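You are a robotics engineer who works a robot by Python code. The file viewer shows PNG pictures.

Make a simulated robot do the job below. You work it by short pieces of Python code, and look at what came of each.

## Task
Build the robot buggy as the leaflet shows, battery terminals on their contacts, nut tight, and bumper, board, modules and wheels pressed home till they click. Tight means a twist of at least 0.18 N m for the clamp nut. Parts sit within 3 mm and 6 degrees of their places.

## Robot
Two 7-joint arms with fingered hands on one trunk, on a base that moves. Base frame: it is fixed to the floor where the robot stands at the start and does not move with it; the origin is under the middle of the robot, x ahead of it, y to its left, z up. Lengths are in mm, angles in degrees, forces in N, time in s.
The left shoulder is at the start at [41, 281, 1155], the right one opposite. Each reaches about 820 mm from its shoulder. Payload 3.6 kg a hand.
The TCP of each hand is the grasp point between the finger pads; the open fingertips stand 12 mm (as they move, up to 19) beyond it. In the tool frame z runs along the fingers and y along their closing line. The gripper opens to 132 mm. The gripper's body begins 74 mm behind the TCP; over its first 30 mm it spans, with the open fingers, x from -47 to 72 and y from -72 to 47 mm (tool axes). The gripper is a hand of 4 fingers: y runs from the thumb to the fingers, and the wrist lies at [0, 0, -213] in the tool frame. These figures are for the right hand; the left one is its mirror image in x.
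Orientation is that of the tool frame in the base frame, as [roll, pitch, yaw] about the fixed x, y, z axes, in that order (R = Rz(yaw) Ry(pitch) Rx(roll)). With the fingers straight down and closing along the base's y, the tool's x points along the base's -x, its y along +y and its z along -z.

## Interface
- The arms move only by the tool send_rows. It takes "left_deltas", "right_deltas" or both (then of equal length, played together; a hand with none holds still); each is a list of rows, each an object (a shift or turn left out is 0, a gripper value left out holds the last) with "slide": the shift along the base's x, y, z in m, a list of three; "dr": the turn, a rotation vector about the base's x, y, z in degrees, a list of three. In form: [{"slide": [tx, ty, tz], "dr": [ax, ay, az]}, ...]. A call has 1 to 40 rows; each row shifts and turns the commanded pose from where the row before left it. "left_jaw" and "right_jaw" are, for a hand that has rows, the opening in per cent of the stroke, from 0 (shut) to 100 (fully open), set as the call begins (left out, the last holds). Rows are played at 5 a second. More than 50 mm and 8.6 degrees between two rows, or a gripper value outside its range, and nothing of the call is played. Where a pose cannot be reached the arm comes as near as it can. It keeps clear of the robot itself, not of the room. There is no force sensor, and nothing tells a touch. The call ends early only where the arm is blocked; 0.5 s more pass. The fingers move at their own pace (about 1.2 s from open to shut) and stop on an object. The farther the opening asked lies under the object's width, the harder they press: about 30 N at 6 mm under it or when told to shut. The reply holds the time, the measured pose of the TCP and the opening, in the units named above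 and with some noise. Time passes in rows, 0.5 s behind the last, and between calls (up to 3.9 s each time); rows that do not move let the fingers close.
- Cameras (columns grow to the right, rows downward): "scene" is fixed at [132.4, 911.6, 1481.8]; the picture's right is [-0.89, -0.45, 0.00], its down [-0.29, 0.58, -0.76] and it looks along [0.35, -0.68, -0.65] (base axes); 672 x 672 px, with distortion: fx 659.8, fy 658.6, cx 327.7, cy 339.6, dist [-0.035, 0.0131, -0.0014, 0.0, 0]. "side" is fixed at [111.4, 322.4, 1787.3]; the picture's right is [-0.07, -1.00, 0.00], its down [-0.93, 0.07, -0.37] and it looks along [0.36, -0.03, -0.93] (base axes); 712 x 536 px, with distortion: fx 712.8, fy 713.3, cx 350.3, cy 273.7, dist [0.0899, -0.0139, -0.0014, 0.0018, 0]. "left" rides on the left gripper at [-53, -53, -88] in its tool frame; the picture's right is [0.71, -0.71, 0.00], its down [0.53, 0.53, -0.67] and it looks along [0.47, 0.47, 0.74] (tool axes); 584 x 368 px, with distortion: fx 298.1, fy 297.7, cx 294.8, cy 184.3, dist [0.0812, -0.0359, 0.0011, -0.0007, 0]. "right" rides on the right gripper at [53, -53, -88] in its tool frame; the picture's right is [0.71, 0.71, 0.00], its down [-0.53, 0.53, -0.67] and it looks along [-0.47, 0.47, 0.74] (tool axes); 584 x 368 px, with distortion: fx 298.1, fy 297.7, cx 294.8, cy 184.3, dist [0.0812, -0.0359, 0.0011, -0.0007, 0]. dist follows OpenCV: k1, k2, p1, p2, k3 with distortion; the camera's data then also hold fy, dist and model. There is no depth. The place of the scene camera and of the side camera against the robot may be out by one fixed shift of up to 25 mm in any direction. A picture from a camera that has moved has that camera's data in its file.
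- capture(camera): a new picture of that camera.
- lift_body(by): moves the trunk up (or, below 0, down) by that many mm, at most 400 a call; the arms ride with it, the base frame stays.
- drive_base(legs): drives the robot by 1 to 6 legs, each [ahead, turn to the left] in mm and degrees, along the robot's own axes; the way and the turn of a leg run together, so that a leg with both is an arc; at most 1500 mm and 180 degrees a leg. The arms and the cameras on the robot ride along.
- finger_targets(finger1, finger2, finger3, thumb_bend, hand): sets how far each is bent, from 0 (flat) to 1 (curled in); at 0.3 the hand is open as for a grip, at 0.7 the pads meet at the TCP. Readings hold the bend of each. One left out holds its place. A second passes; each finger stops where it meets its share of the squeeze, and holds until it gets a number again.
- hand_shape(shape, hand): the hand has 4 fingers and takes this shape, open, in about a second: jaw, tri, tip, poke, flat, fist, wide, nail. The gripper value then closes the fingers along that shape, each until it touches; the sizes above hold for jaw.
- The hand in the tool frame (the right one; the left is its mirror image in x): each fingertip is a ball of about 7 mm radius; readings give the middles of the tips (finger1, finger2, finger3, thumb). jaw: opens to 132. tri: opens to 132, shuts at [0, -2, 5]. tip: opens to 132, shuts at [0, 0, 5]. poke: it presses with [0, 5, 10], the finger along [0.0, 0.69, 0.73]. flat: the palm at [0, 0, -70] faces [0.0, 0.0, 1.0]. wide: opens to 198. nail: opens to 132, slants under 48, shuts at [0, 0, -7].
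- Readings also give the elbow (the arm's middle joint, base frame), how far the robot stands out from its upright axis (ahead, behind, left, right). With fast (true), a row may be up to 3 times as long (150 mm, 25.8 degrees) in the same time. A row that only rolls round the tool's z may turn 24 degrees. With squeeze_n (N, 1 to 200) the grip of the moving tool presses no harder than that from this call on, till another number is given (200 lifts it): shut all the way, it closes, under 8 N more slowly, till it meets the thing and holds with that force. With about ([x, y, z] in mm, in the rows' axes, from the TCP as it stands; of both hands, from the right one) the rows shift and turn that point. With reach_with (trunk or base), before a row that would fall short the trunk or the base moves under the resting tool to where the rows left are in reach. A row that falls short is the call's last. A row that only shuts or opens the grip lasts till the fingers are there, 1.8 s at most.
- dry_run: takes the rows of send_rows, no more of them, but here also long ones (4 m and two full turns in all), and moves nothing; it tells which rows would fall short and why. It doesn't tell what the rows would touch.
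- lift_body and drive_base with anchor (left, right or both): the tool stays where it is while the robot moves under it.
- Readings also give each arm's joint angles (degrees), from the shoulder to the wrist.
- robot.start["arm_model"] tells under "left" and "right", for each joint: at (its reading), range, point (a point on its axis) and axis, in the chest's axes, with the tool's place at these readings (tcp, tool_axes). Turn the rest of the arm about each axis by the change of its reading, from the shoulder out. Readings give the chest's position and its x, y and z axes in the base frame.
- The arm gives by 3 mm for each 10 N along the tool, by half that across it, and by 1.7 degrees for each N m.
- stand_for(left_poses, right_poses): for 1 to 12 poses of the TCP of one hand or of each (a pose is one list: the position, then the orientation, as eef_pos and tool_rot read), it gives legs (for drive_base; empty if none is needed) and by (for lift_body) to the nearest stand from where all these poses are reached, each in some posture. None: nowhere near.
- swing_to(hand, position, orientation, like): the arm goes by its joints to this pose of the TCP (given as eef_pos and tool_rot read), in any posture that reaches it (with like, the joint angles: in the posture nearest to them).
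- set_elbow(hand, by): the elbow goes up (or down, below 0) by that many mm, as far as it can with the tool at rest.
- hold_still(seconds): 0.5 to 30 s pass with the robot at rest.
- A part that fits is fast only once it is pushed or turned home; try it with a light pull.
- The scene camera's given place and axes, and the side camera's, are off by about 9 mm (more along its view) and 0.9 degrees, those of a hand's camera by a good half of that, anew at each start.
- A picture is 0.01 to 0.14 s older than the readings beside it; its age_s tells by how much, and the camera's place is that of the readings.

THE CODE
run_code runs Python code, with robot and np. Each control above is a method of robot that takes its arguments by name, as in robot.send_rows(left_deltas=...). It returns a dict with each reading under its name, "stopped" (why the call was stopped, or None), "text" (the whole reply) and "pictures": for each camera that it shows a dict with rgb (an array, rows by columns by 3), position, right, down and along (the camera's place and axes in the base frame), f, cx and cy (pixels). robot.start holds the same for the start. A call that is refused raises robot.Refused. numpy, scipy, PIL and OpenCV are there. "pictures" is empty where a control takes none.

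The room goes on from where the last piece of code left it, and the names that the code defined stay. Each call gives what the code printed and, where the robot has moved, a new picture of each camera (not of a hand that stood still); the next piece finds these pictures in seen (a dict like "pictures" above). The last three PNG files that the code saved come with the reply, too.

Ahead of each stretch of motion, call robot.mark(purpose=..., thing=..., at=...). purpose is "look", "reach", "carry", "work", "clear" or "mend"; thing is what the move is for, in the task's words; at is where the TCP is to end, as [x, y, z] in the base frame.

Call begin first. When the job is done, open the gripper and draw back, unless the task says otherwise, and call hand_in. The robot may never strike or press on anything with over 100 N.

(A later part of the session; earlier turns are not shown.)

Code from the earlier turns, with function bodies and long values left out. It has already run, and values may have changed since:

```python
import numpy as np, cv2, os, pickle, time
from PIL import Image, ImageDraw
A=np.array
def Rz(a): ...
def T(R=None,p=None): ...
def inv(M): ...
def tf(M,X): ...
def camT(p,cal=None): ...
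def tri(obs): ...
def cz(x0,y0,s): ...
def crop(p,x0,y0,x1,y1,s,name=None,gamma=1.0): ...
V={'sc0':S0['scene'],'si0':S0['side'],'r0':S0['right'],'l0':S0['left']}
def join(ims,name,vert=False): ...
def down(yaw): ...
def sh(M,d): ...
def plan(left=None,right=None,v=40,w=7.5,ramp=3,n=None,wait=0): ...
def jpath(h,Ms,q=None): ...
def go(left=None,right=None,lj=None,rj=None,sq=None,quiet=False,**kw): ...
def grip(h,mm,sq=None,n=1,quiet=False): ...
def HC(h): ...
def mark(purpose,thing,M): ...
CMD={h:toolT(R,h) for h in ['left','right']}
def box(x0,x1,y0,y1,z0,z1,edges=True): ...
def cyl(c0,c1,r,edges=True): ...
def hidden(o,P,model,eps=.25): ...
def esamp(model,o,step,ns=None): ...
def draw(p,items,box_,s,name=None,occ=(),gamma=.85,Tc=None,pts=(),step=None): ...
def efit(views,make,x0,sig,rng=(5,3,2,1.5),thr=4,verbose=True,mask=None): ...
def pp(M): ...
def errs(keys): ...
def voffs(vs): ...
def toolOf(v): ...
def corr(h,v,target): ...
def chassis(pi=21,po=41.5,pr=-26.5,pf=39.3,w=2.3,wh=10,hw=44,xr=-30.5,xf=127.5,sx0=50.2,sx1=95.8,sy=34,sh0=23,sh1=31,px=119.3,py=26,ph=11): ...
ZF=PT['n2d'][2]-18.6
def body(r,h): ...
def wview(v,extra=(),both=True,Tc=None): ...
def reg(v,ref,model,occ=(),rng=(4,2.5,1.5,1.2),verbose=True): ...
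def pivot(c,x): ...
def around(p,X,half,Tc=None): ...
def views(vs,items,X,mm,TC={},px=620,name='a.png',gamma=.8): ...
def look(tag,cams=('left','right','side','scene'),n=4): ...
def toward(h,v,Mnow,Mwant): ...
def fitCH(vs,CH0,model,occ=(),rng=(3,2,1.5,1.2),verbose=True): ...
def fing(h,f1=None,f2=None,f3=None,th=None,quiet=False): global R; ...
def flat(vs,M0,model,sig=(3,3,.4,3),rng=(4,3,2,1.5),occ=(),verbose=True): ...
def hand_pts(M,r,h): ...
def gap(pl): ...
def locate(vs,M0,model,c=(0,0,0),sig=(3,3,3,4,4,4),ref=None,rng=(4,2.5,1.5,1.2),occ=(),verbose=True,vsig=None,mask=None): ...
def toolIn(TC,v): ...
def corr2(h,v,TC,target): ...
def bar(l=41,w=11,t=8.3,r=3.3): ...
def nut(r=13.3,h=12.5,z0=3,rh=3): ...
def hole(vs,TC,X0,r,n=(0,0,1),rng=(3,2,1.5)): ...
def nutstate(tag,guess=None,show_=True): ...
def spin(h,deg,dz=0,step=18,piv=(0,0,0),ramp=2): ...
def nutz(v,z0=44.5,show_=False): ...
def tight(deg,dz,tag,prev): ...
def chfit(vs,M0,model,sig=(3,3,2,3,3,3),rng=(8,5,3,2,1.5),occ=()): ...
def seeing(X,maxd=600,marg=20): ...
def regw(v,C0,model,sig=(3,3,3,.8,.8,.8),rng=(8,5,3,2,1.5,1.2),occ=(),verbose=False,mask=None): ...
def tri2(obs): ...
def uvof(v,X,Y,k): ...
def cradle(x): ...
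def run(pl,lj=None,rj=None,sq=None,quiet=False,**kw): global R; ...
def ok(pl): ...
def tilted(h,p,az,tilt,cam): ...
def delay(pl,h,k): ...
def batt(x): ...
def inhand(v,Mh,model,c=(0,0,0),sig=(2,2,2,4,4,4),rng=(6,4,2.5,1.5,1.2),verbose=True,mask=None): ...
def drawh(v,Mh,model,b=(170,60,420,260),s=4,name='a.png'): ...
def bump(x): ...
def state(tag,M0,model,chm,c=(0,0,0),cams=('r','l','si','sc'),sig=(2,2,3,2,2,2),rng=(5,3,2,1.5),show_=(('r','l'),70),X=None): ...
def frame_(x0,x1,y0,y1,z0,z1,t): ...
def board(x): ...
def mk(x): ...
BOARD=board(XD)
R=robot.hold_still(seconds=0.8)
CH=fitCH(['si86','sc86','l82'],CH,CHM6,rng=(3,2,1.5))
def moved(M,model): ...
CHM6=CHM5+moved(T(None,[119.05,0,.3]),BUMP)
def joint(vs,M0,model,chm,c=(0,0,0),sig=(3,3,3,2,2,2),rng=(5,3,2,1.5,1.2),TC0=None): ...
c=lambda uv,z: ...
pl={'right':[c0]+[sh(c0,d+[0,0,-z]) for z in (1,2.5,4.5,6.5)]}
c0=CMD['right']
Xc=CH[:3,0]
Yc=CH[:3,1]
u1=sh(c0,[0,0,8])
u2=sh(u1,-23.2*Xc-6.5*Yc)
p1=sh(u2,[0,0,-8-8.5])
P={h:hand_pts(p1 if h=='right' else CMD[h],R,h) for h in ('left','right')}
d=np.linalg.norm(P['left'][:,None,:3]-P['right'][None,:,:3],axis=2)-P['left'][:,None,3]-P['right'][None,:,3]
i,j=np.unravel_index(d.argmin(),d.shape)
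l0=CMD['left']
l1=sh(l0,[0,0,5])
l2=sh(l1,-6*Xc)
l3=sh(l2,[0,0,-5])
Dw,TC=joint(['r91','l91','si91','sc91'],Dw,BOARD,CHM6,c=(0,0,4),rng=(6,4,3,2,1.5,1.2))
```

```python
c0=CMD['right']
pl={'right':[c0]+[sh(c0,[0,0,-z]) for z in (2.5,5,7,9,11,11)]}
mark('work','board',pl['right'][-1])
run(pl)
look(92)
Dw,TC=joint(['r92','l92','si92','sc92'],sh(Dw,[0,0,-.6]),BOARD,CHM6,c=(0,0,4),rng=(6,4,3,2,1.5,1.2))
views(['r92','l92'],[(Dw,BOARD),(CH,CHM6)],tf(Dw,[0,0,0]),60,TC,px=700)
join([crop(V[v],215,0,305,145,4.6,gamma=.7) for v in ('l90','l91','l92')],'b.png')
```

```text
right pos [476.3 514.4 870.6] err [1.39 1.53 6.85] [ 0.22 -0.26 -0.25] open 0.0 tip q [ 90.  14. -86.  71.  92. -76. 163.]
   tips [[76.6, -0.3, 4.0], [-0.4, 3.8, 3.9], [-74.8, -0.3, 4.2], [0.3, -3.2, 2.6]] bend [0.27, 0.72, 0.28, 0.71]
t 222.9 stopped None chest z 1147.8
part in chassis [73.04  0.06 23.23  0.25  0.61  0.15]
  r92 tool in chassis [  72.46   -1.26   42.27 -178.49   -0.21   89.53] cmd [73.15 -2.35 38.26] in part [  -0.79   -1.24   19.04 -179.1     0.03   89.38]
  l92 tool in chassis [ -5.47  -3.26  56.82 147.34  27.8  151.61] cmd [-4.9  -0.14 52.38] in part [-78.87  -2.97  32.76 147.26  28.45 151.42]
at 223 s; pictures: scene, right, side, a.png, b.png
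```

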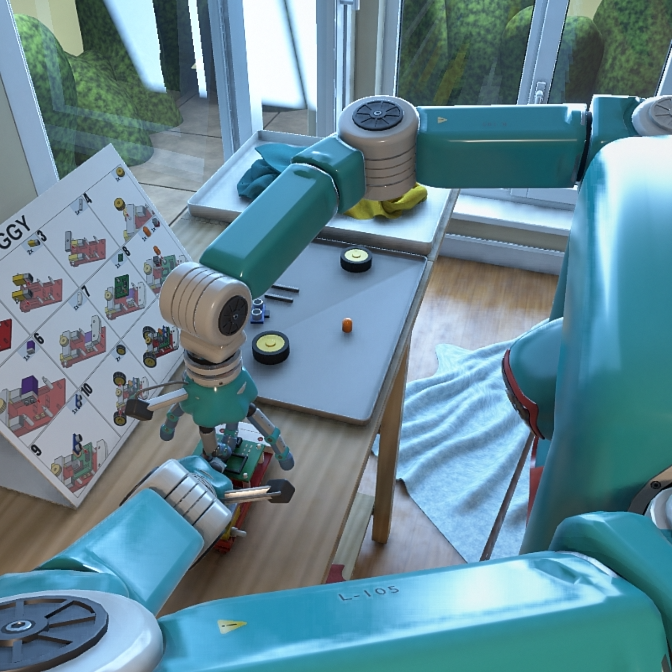

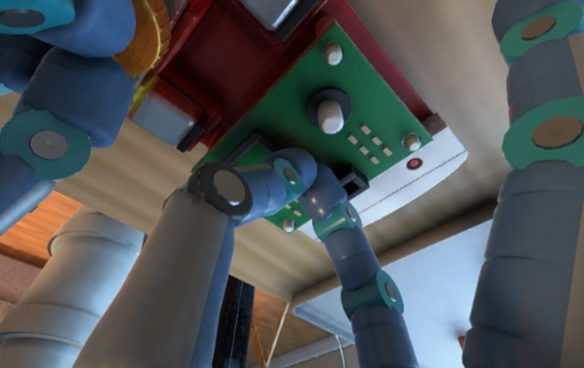

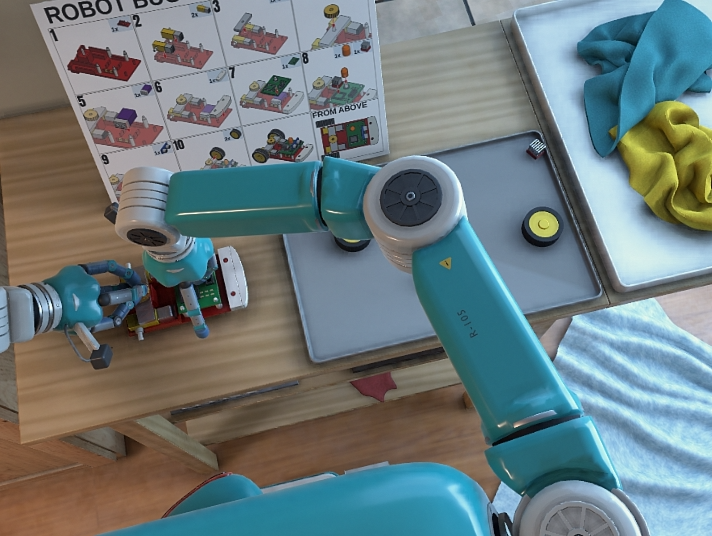

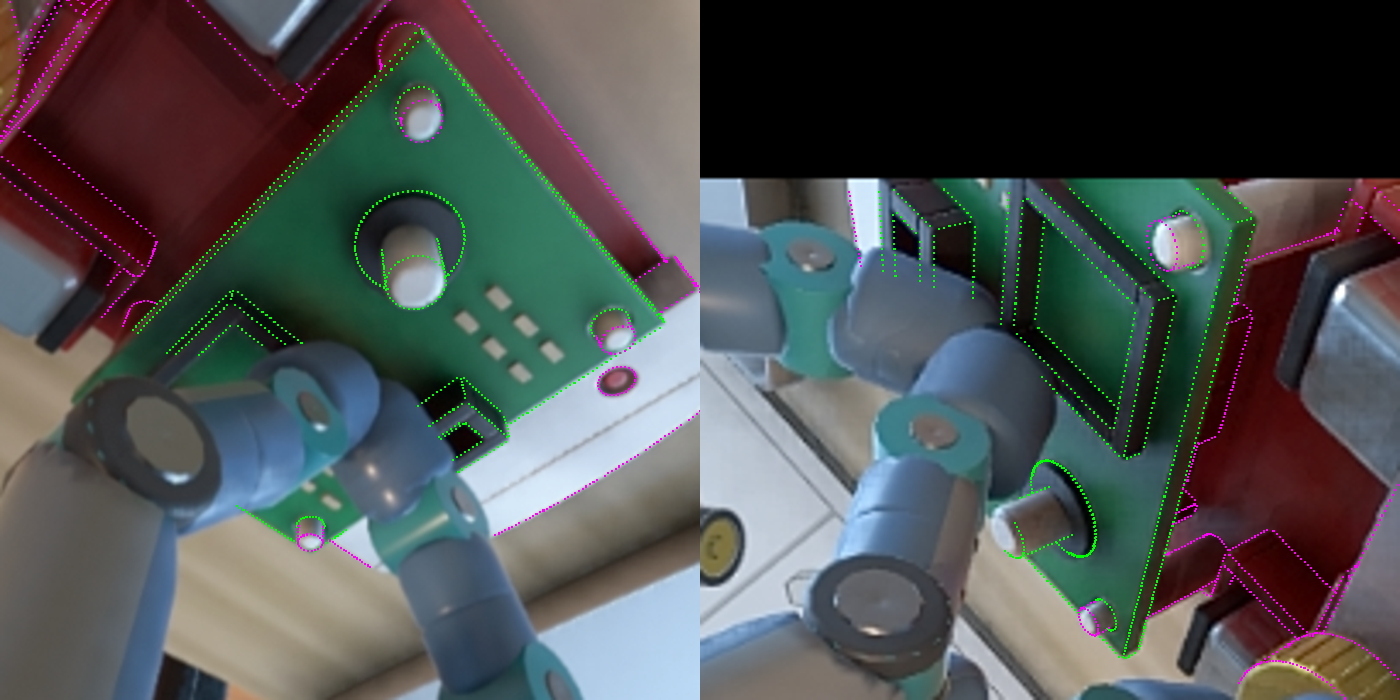

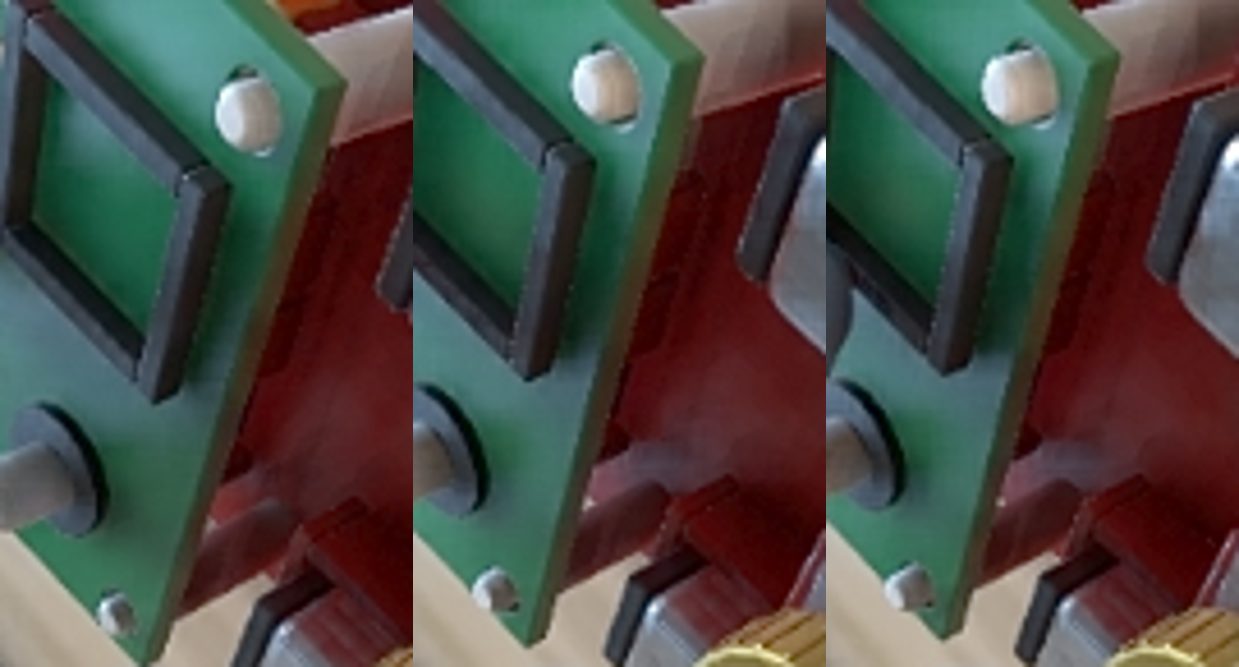

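```python
SD=CH@T(None,[73.3,0,23.2]); CHM7=CHM6+moved(T(None,[73.3,0,23.2]),BOARD)
Xb=A([463,187,824.]); L_=sorted(seeing(Xb,330),key=lambda a:a[1]); print(L_)
ims=[]
for v in [a for a,_ in L_ if 'R' in V[a]][:6]+['si66','sc66']:
    half=int(22*V[v]['f']/np.linalg.norm(camT(V[v])[:3,3]-Xb)); im=crop(V[v],*around(V[v],Xb,half),175/half,gamma=.8); ImageDraw.Draw(im).text((4,4),v); ims.append(im)
def grid(ims,n,name):
    w=max(i.width for i in ims); h=max(i.height for i in ims); o=Image.new('RGB',(w*n,h*((len(ims)+n-1)//n)))
    for k,i in enumerate(ims): o.paste(i,(w*(k%n),h*(k//n)))
    o.save(name)
grid(ims,4,'a.png')
Xb=A([662,1.5,824.]); ims=[]
for v in ['r66','r67','r68','r85','r86','si66','si65','sc65']:
    half=int(22*V[v]['f']/np.linalg.norm(camT(V[v])[:3,3]-Xb)); im=crop(V[v],*around(V[v],Xb,half),175/half,gamma=.8); ImageDraw.Draw(im).text((4,4),v); ims.append(im)
grid(ims,4,'b.png')
```

```text
[('r19', 113), ('r15', 124), ('r16', 128), ('r18', 128), ('r17', 135), ('r20', 139), ('r12', 176), ('r28', 185), ('r27', 188), ('r73', 188), ('r29', 192), ('r25', 215), ('r5', 222), ('r6', 222), ('r7', 236), ('r3', 292), ('r4', 292)]
at 223 s; pictures: a.png, b.png
```

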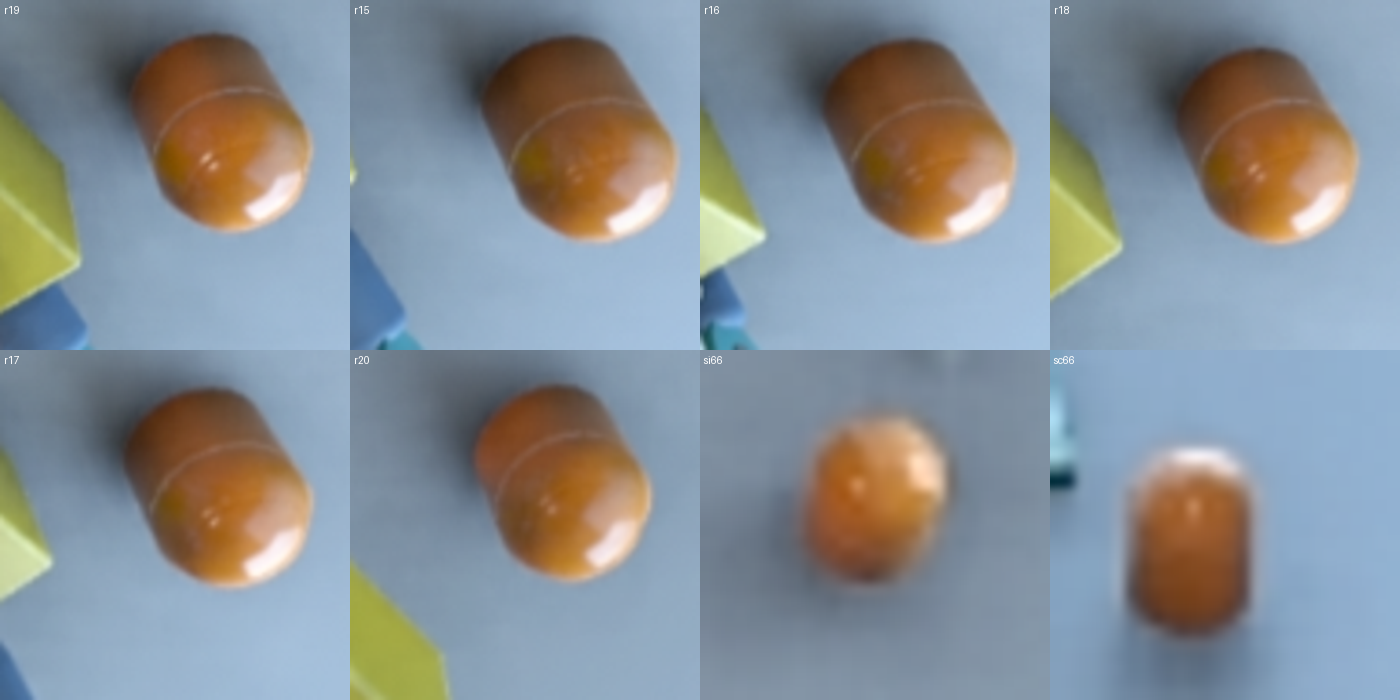

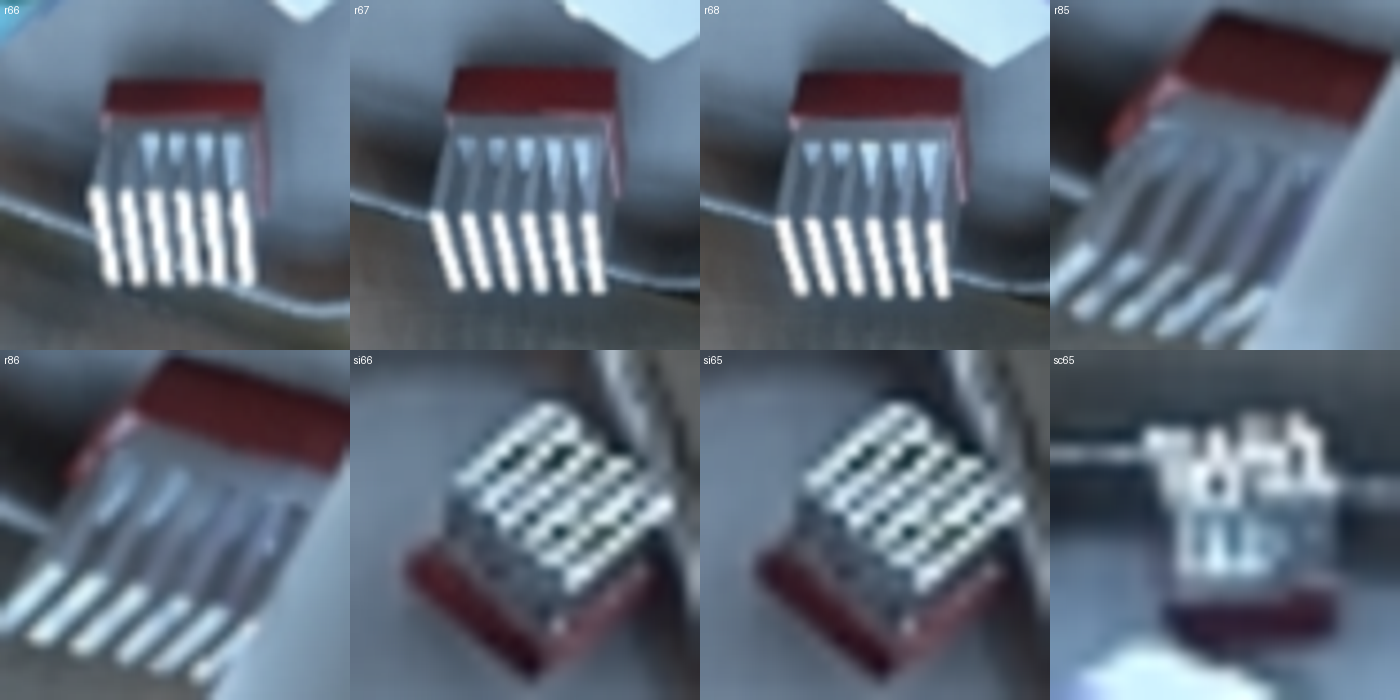

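```python
_esamp0=globals().get('_esamp0',esamp); _hidden0=globals().get('_hidden0',hidden)
def esamp(model,o,step,ns=None):
    m2=[]
    for m in model:
        if m[0]=='sph':
            d=np.linalg.norm(o-m[1]); n=(o-m[1])/d; m2.append(('ring',m[1]+n*m[2]**2/d,n,m[2]*np.sqrt(1-(m[2]/d)**2)))
        else: m2.append(m)
    return _esamp0(m2,o,step,ns)
def hidden(o,P,model,eps=.25):
    hid=_hidden0(o,P,model,eps)
    for m in model:
        if m[0]=='sph':
            D=P-o; a=(D*D).sum(1); oo=o-m[1]; b=D@oo; c=oo@oo-(m[2]-eps)**2; disc=b*b-a*c; t=(-b-np.sqrt(np.maximum(disc,0)))/a
            hid|=(disc>0)&(t<1)&(t>0)
    return hid
def beacon(x):
    r,h,zs=x; return [cyl([0,0,0],[0,0,h],r),('sph',A([0,0,zs]),float(r))]
X,e=tri([(V['si66'],cz(*around(V['si66'],A([463,187,824.]),int(22*V['si66']['f']/np.linalg.norm(camT(V['si66'])[:3,3]-A([463,187,824.]))))[:2],175/15)(885-700,475-350)),(V['r19'],cz(*around(V['r19'],A([463,187,824.]),58)[:2],175/58)(233,157))]); print(X,e)
BE=T(None,[X[0],X[1],ZF]); fx=['si66','si82','sc66','sc91']; hv=['r19','r15','r73','r27','r12','r7']
def mk(x):
    M=sh(BE,[x[0],x[1],0]); m=beacon(x[2:5]); return [(M,m)]*4+[(sh(M,x[5+3*i:8+3*i]),m) for i in range(len(hv))]
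x=efit([wview(v) for v in fx+hv],mk,[0,0,8,14,14]+[0]*3*len(hv),[2,2,1,2,2]+[.5]*3*len(hv),rng=(5,3,2,1.5,1.2))
BE=sh(BE,[x[0],x[1],0]); XE_=x[2:5].copy(); BEA=beacon(XE_); print(pp(BE))
TC={v:sh(camT(V[v]),-x[5+3*i:8+3*i]) for i,v in enumerate(hv)}
views(['r19','r73','si66','sc66'],[(BE,BEA)],tf(BE,[0,0,11]),20,TC,px=350)
def driver(x):
    a,b,h,fa,fb,H=x
    return [box(-a,a,-b,b,0,h),box(-fa,fa,-fb,fb,h,H)]
DR=T(Rz(38),[661.5,1.5,ZF]); fx=['si66','si65','sc65','sc73']; hv=['r66','r67','r68','r86']
def mk(x):
    M=sh(DR,[x[0],x[1],0])@T(Rz(x[2])); m=driver(x[3:9]); return [(M,m)]*4+[(sh(M,x[9+3*i:12+3*i]),m) for i in range(len(hv))]
x=efit([wview(v) for v in fx+hv],mk,[0,0,0,10.2,9.2,6.5,9,8,21]+[0]*12,[2,2,6,.5,.5,2,1,1,2]+[.5]*12,rng=(5,3,2,1.5,1.2))
DR=sh(DR,[x[0],x[1],0])@T(Rz(x[2])); XR=x[3:9].copy(); DRV=driver(XR); print(pp(DR))
TC={v:sh(camT(V[v]),-x[9+3*i:12+3*i]) for i,v in enumerate(hv)}
views(['r67','r86','si66','sc65'],[(DR,DRV)],tf(DR,[0,0,11]),20,TC,px=350,name='b.png')
```

```text
[469.57 186.72 825.51] [-0.16  0.3   0.08  0.01]
fit [-0.8   0.75  7.83 12.54 13.68  0.55  0.62  0.34  0.68  0.15  0.97 -0.57 -0.21  0.05  0.39  0.81  0.27 -0.98 -0.62 -0.16  0.    0.    0.  ] | n [(47, 52), (49, 52), (38, 40), (39, 40), (168, 169), (152, 154), (98, 100), (93, 101), (113, 113), (0, 0)] med px [0.16, 0.2, 0.2, 0.2, 0.18, 0.15, 0.22, 0.36, 0.23, None]
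[468.77 187.47 813.06   0.     0.     0.  ]
fit [ 0.18 -0.36 -0.29  9.83  8.25  6.93  9.16  8.11 20.19  1.    0.53  0.58  0.93 -0.22  0.35  0.58 -0.39  0.59  0.16  0.28 -0.75] | n [(69, 70), (68, 70), (55, 58), (56, 58), (157, 166), (199, 208), (201, 208), (65, 78)] med px [0.24, 0.25, 0.44, 0.42, 0.24, 0.23, 0.22, 0.33]
[661.68   1.14 813.06   0.     0.    37.71]
at 223 s; pictures: a.png, b.png
```

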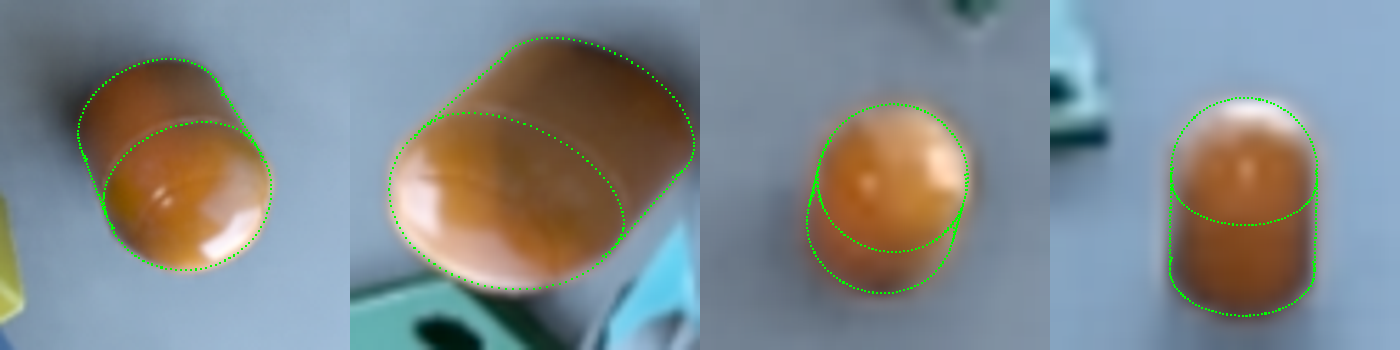

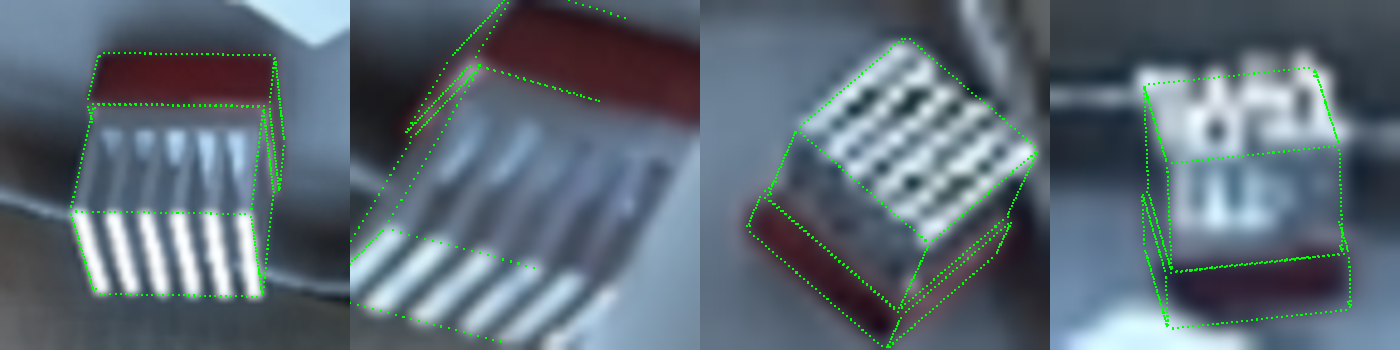

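```python
c0=CMD['right']
G=T(down(-125),tf(BE,[0,0,17])); HOV=sh(G,[0,0,45])
pl=plan(right=[sh(c0,[0,0,22]),sh(c0,45*Xc+[0,0,45]),sh(HOV,[0,50,15]),HOV],v=40,w=8)
gap(pl); print(jpath('right',pl['right'])[::3].round(0))
mark('reach','beacon',HOV)
run(pl,quiet=True)
R=robot.hand_shape(shape='jaw',hand='right')
look(93)
Dw,TC=joint(['l93','si93','sc93'],SD,BOARD,CHM6,c=(0,0,4),rng=(6,4,3,2,1.5,1.2))
join([crop(V[v],215,0,305,145,4.6,gamma=.7) for v in ('l91','l92','l93')],'b.png')
Tc=reg('r93',BE,BEA,rng=(6,4,2.5,1.5)); TC={'r93':Tc}; print('tool vs beacon',pp(inv(BE)@toolIn(TC,'r93')),pp(inv(BE)@CMD['right']))
draw(V['r93'],[(BE,BEA)],(230,50,370,170),5,'a.png',Tc=Tc)
```

```text
hand gap [  9.   9.  17.  46.  79. 110. 128. 150. 179. 212. 242. 261. 269.]
lowest L [859. 859. 859. 859. 859. 859. 859. 859. 859. 859. 859. 859. 859.]
lowest R [843. 852. 869. 885. 886. 883. 880. 877. 874. 871. 863. 857. 855.]
[[ 90.  13. -86.  70.  91. -76. 162.   0.]
 [ 92.  22. -84.  80.  94. -79. 163.   0.]
 [ 87.  42. -85. 101.  91. -77. 144.   0.]
 [ 83.  61. -87. 114.  89. -73. 115.   0.]
 [ 79.  70. -89. 116.  87. -70. 106.   0.]]
part in chassis [72.96 -0.16 23.29 -0.26  0.35 -0.03]
  l93 tool in chassis [ -4.62  -1.77  56.02 147.25  28.06 151.7 ] cmd [-4.9  -0.14 52.38] in part [-77.77  -1.8   32.24 146.8   28.25 151.52]
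fit [ 0.1   1.05 -0.52  0.01  0.01  0.  ] | n [(128, 129)] med px [0.26]
tool vs beacon [  -0.09   -0.78   59.89 -179.61    0.11   54.74] [  0.   0.  62. 180.   0.  55.]
at 227 s; pictures: scene, right, side, b.png, a.png
```

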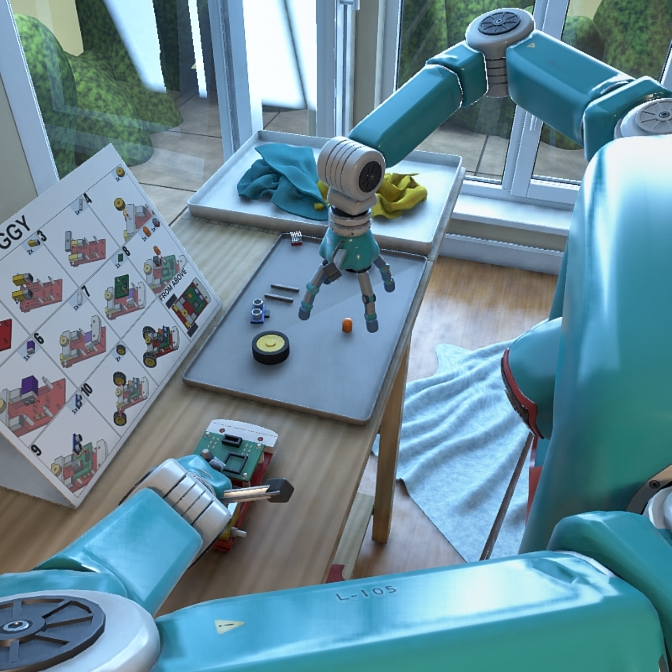

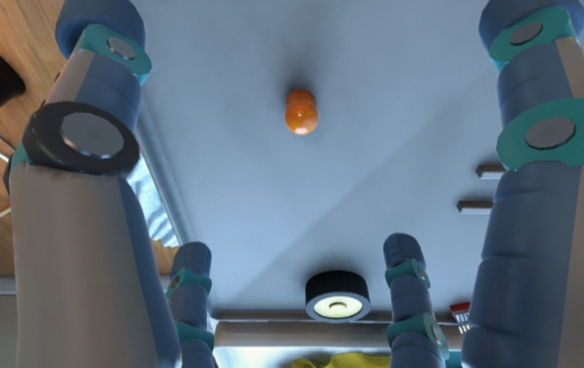

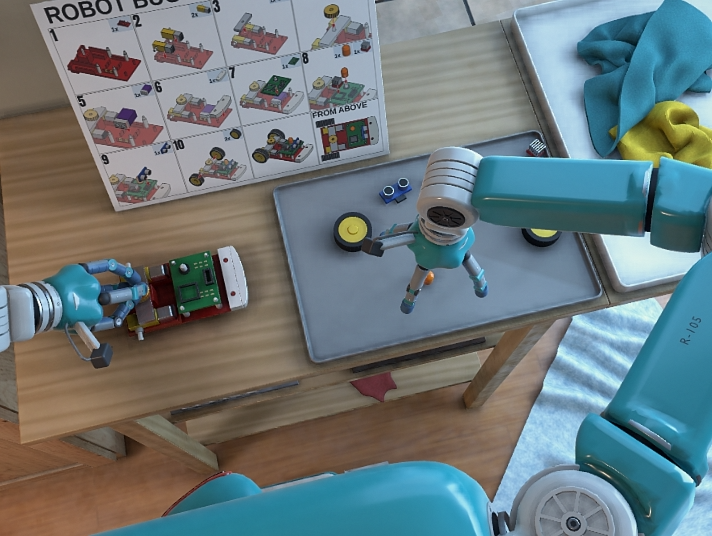

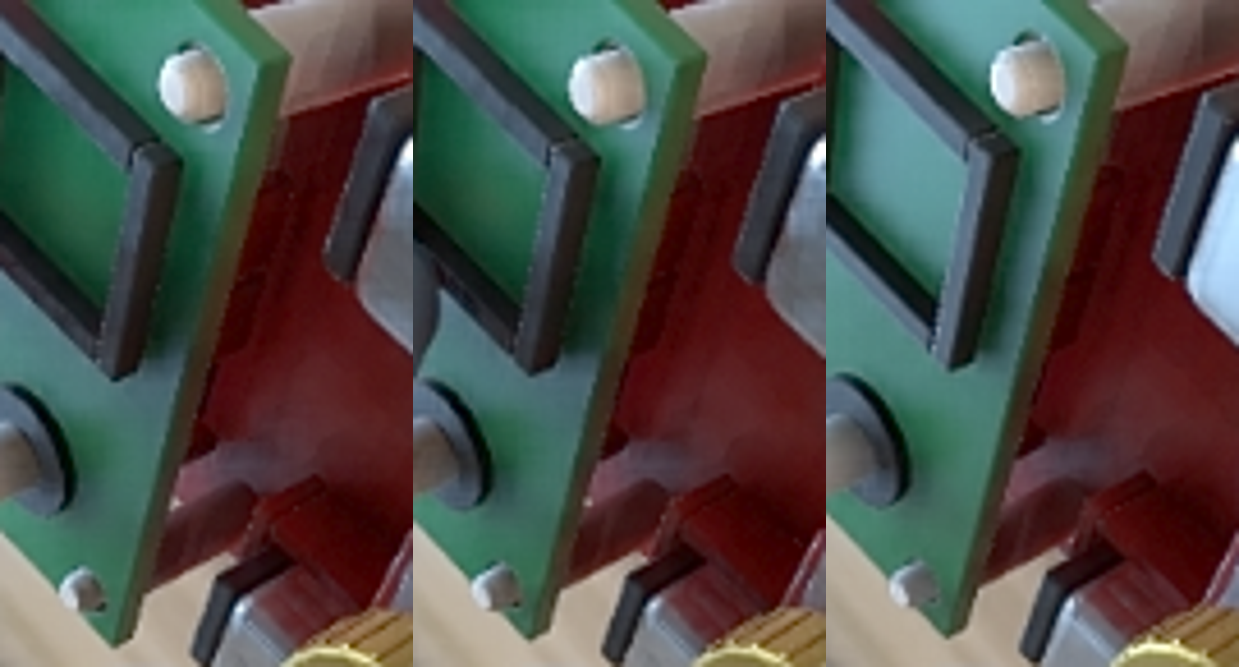

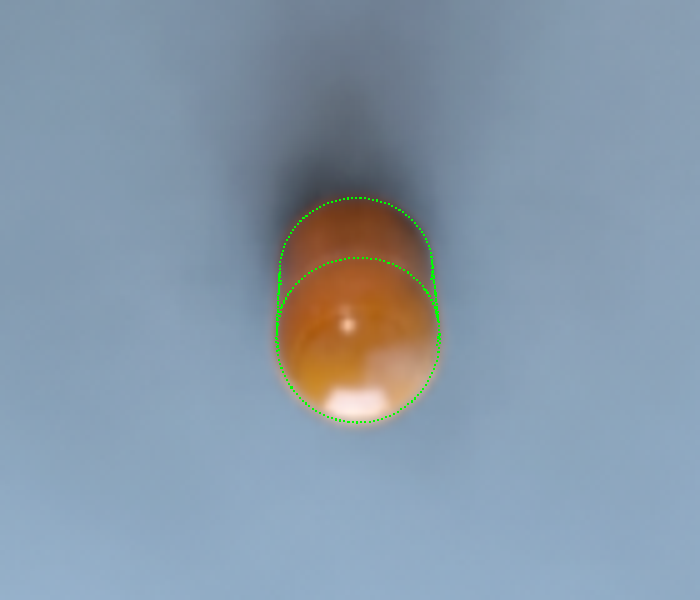

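```python
M=sh(CMD['right'],[0,.4,-42.6])
mark('reach','beacon',M)
go(right=M,rj=28,v=12)
look(94,('right',))
Tc=reg('r94',BE,BEA,rng=(6,4,2.5,1.5)); Gn=inv(BE)@Tc@inv(HC('right')); print('tool vs beacon',pp(Gn))
draw(V['r94'],[(BE,BEA)],(210,90,390,250),5,'a.png',Tc=Tc)
```

```text
right pos [470.5 189.1 831.3] err [ 1.73  1.23 -1.16] [ 0.17  0.25 -0.3 ] open 38.0 jaw q [ 76.  67. -92. 114.  83. -66. 107.]
   tips [[23.8, 0.4, 5.8], [0.1, 22.6, 5.5], [-24.5, -0.8, 6.5], [0.0, -30.1, 5.6]] bend [0.59, 0.6, 0.6, 0.56]
t 229.1 stopped None chest z 1143.8
fit [-0.32  0.23 -0.59 -0.    0.   -0.  ] | n [(161, 164)] med px [0.23]
tool vs beacon [   0.61    1.55   17.18 -179.7     0.02   54.66]
at 229 s; pictures: scene, right, side, a.png
```

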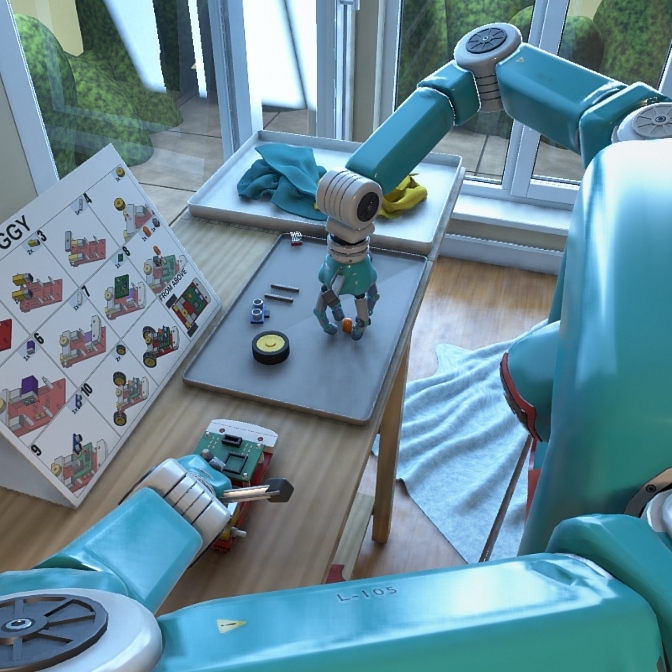

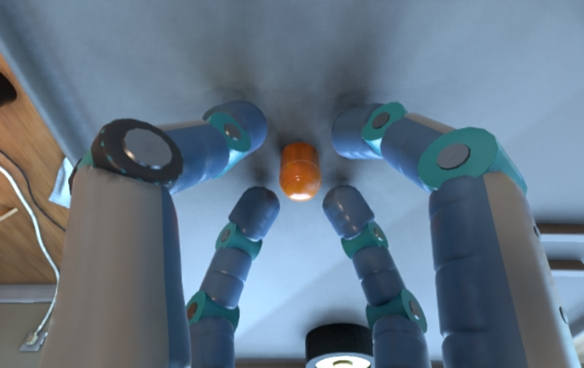

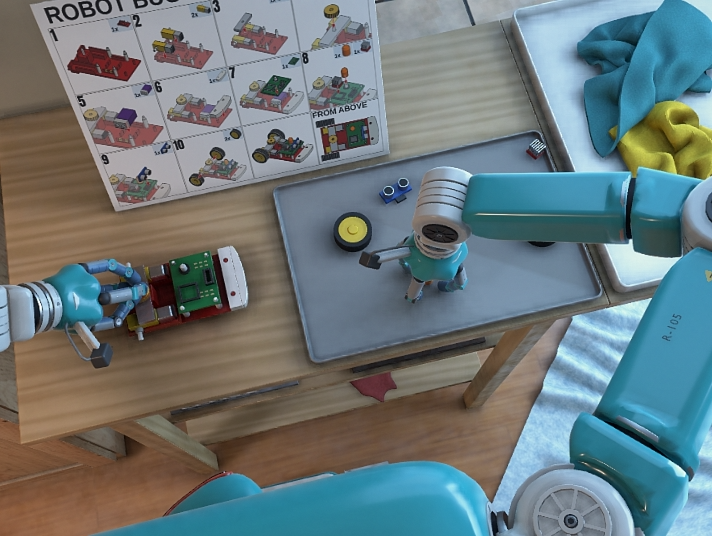

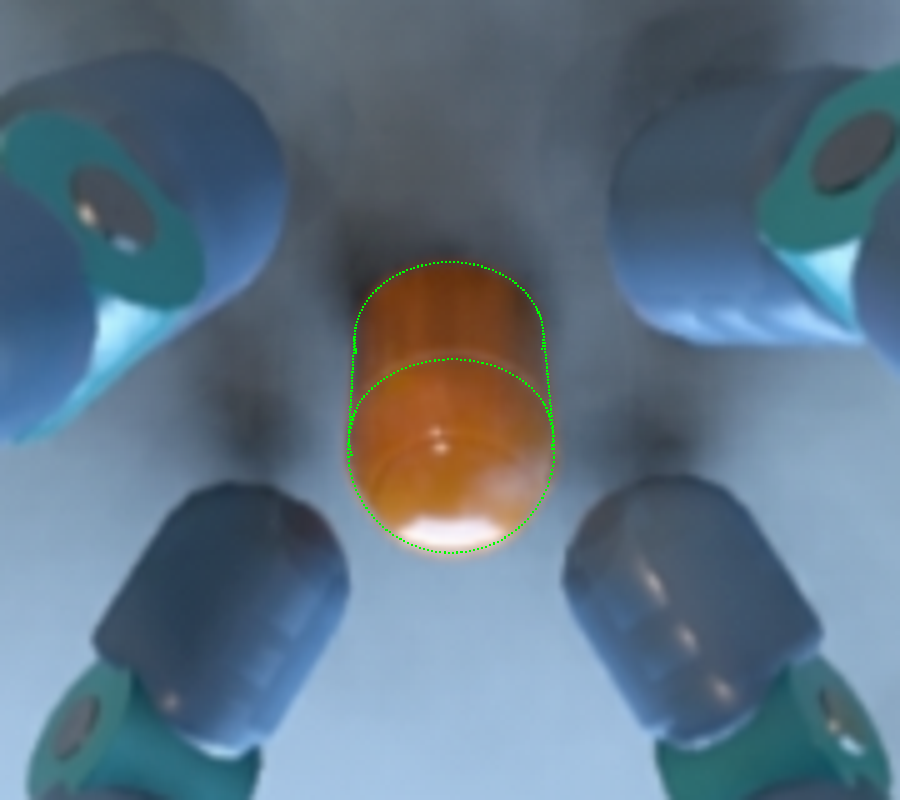

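```python
M=sh(CMD['right'],[-.7,-1.5,-.4])
mark('reach','beacon',M)
run({'right':[CMD['right'],M]},rj=22)
grip('right',0,sq=24)
look(95,('right',))
Eh=inhand('r95',inv(T(Gn[:3,:3],[0,0,16.8])),BEA,c=(0,0,10),sig=(1,1,1,2,2,.01)); print('tool in beacon',pp(inv(Eh)))
drawh('r95',Eh,BEA,(210,90,390,250),5)
```

```text
right pos [469.2 187.9 830.4] err [ 1.13  1.53 -1.66] [ 0.09  0.3  -0.2 ] open 22.7 jaw q [ 76.  68. -92. 114.  83. -66. 106.]
   tips [[13.2, 0.4, 3.1], [-0.5, 12.5, 2.8], [-13.6, -0.1, 3.5], [-0.5, -16.7, 4.0]] bend [0.67, 0.68, 0.67, 0.63]
t 229.9 stopped None chest z 1143.8
right pos [469.2 187.8 830.3] err [ 1.13  1.43 -1.76] [ 0.09  0.3  -0.2 ] open 11.4 jaw q [ 76.  68. -92. 114.  83. -66. 106.]
   tips [[11.0, 0.1, 3.7], [0.0, 10.9, 4.9], [-11.5, 0.0, 5.0], [0.5, -11.5, 4.8]] bend [0.68, 0.68, 0.68, 0.66]
t 231.4 stopped None chest z 1143.8
fit [ 0.2  -0.03  0.07  0.01  0.05  0.  ] | n [(7, 7)] med px [0.02]
tool in beacon [  -0.2     0.03   16.73 -179.74    0.     54.66]
at 231 s; pictures: scene, right, side, a.png
```

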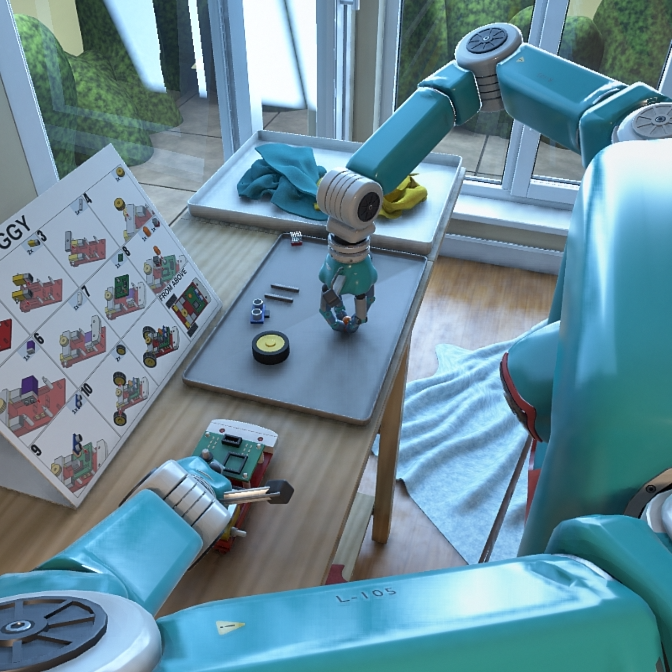

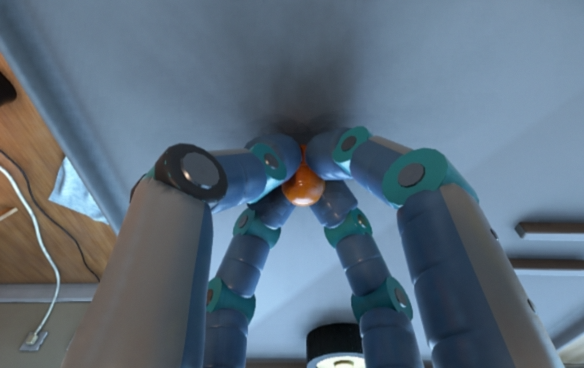

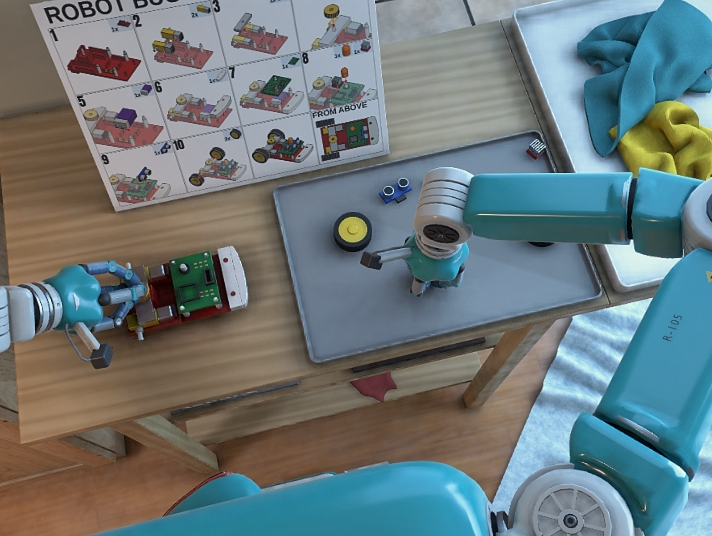

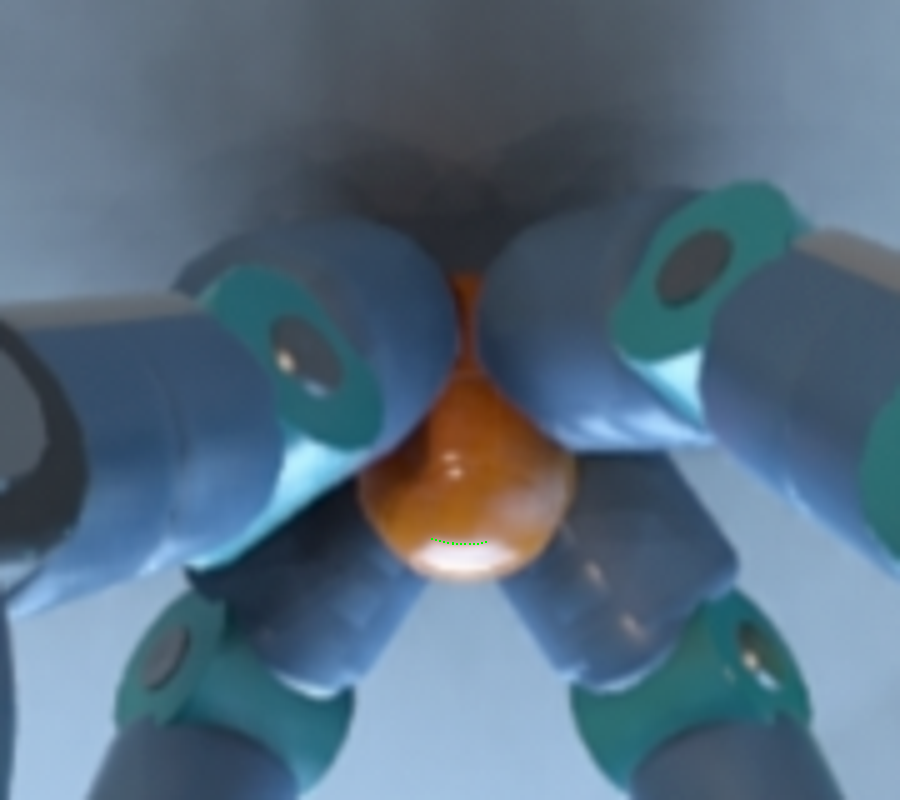

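```python
CH=fitCH(['si93','sc93','l93'],CH,CHM7,rng=(3,2,1.5)); print(pp(CH))
SE=CH@T(None,[73.1-9.9,21.2,27.5])
PE=T(down(-79.3+45),tf(SE,[0,0,16]))
pl=plan(right=[sh(CMD['right'],[0,0,38]),T(PE[:3,:3],[500,450,905]),sh(PE,[0,0,30]),sh(PE,[0,0,19])],v=40,w=8)
gap(pl); print(jpath('right',pl['right'])[::3].round(0)); ok(pl)
```

```text
fit [ 0.13  0.43 -0.01] | n [(1076, 1093), (556, 581), (1328, 1996)] med px [0.34, 0.39, 0.49]
[464.03 585.13 825.49   0.     0.   -79.27]
hand gap [264. 264. 267. 256. 239. 224. 211. 199. 189. 180. 161. 142. 123. 105.  87.  58.  26.  10.   9.]
lowest L [862. 862. 862. 862. 862. 862. 862. 862. 862. 862. 862. 862. 862. 862. 862. 862. 862. 862. 862.]
lowest R [812. 821. 842. 852. 855. 858. 861. 864. 867. 870. 873. 876. 878. 881. 884. 883. 881. 877. 868.]
[[ 76.  68. -92. 114.  83. -66. 106.   0.]
 [ 80.  68. -89. 116.  87. -70. 102.   0.]
 [ 84.  57. -88. 111.  89. -73.  85.   0.]
 [ 87.  46. -87. 103.  91. -75.  66.   0.]
 [ 89.  35. -86.  92.  93. -77.  44.   0.]
 [ 92.  22. -84.  76.  94. -79.  25.   0.]
 [ 93.  10. -84.  62.  94. -79.  22.   0.]]
DRY: ['every row is in reach']
at 231 s; pictures: scene, side
```

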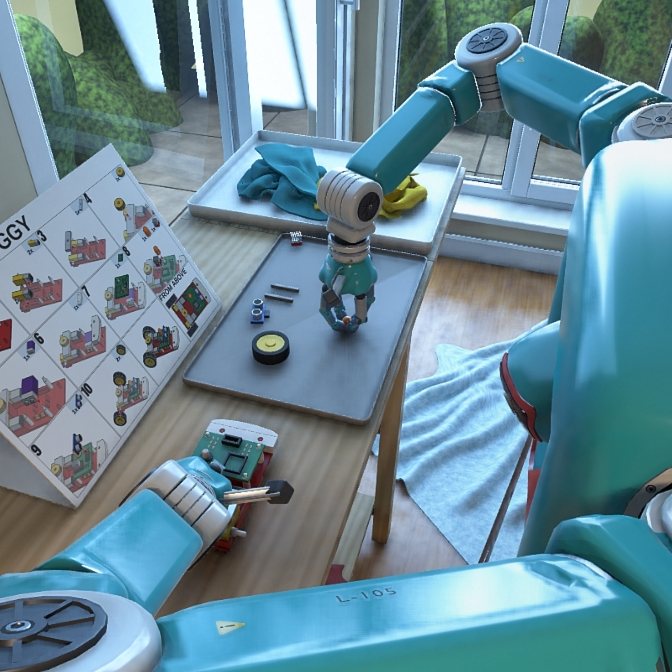

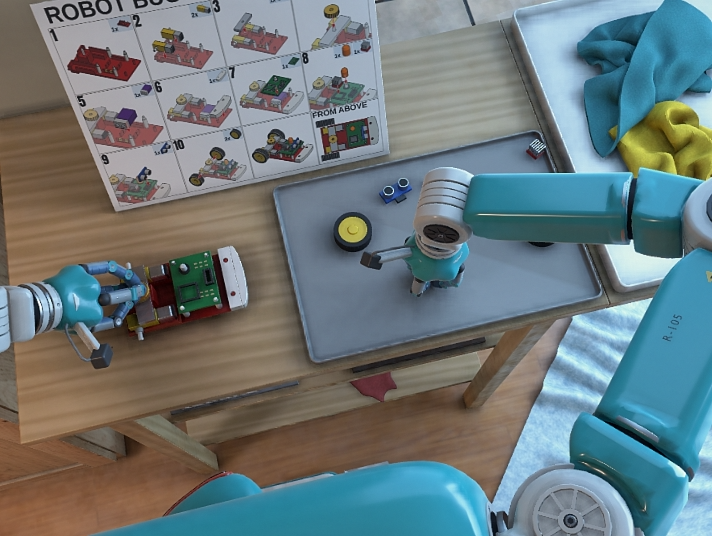

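```python
gap({'right':[PE,sh(PE,[0,0,-4])]})
mark('carry','beacon',PE)
run(pl)
look(96)
TC={v:regw(v,CH,CHM7,sig=(1.5,1.5,1.5,.4,.4,.4),verbose=True) for v in ('r96','l96')}
Tt=toolIn(TC,'r96'); print('tool in chassis',pp(inv(CH)@Tt))
Ew=Tt@inv(T(Gn[:3,:3],[0,0,15.5]))
join([draw(V[v],[(Ew,BEA),(CH,CHM7,0)],around(V[v],tf(Ew,[0,0,2]),h_,TC[v]),350/h_,None,Tc=TC[v]) for v,h_ in (('r96',70),('l96',55))],'a.png')
```

```text
hand gap [11. 11.]
lowest L [862. 862.]
lowest R [849. 845.]
right pos [498.8 530.5 888.4] err [2.18 3.52 0.41] [-0.39 -0.22 -0.  ] open 11.4 jaw q [ 92.   9. -83.  60.  92. -81.  21.]
   tips [[11.0, 0.1, 3.7], [0.0, 10.9, 4.9], [-11.5, 0.0, 5.0], [0.5, -11.5, 4.8]] bend [0.68, 0.68, 0.68, 0.66]
t 235.6 stopped None chest z 1149.3
fit [-1.28  0.06  0.67 -0.65 -0.32 -0.03] | n [(1112, 1341)] med px [0.36]
fit [ 0.58  0.38  1.02 -0.64  0.15 -0.04] | n [(1821, 2029)] med px [0.3]
tool in chassis [  61.78   24.1    61.26  179.83   -0.38 -135.08]
at 236 s; pictures: scene, right, side, a.png
```

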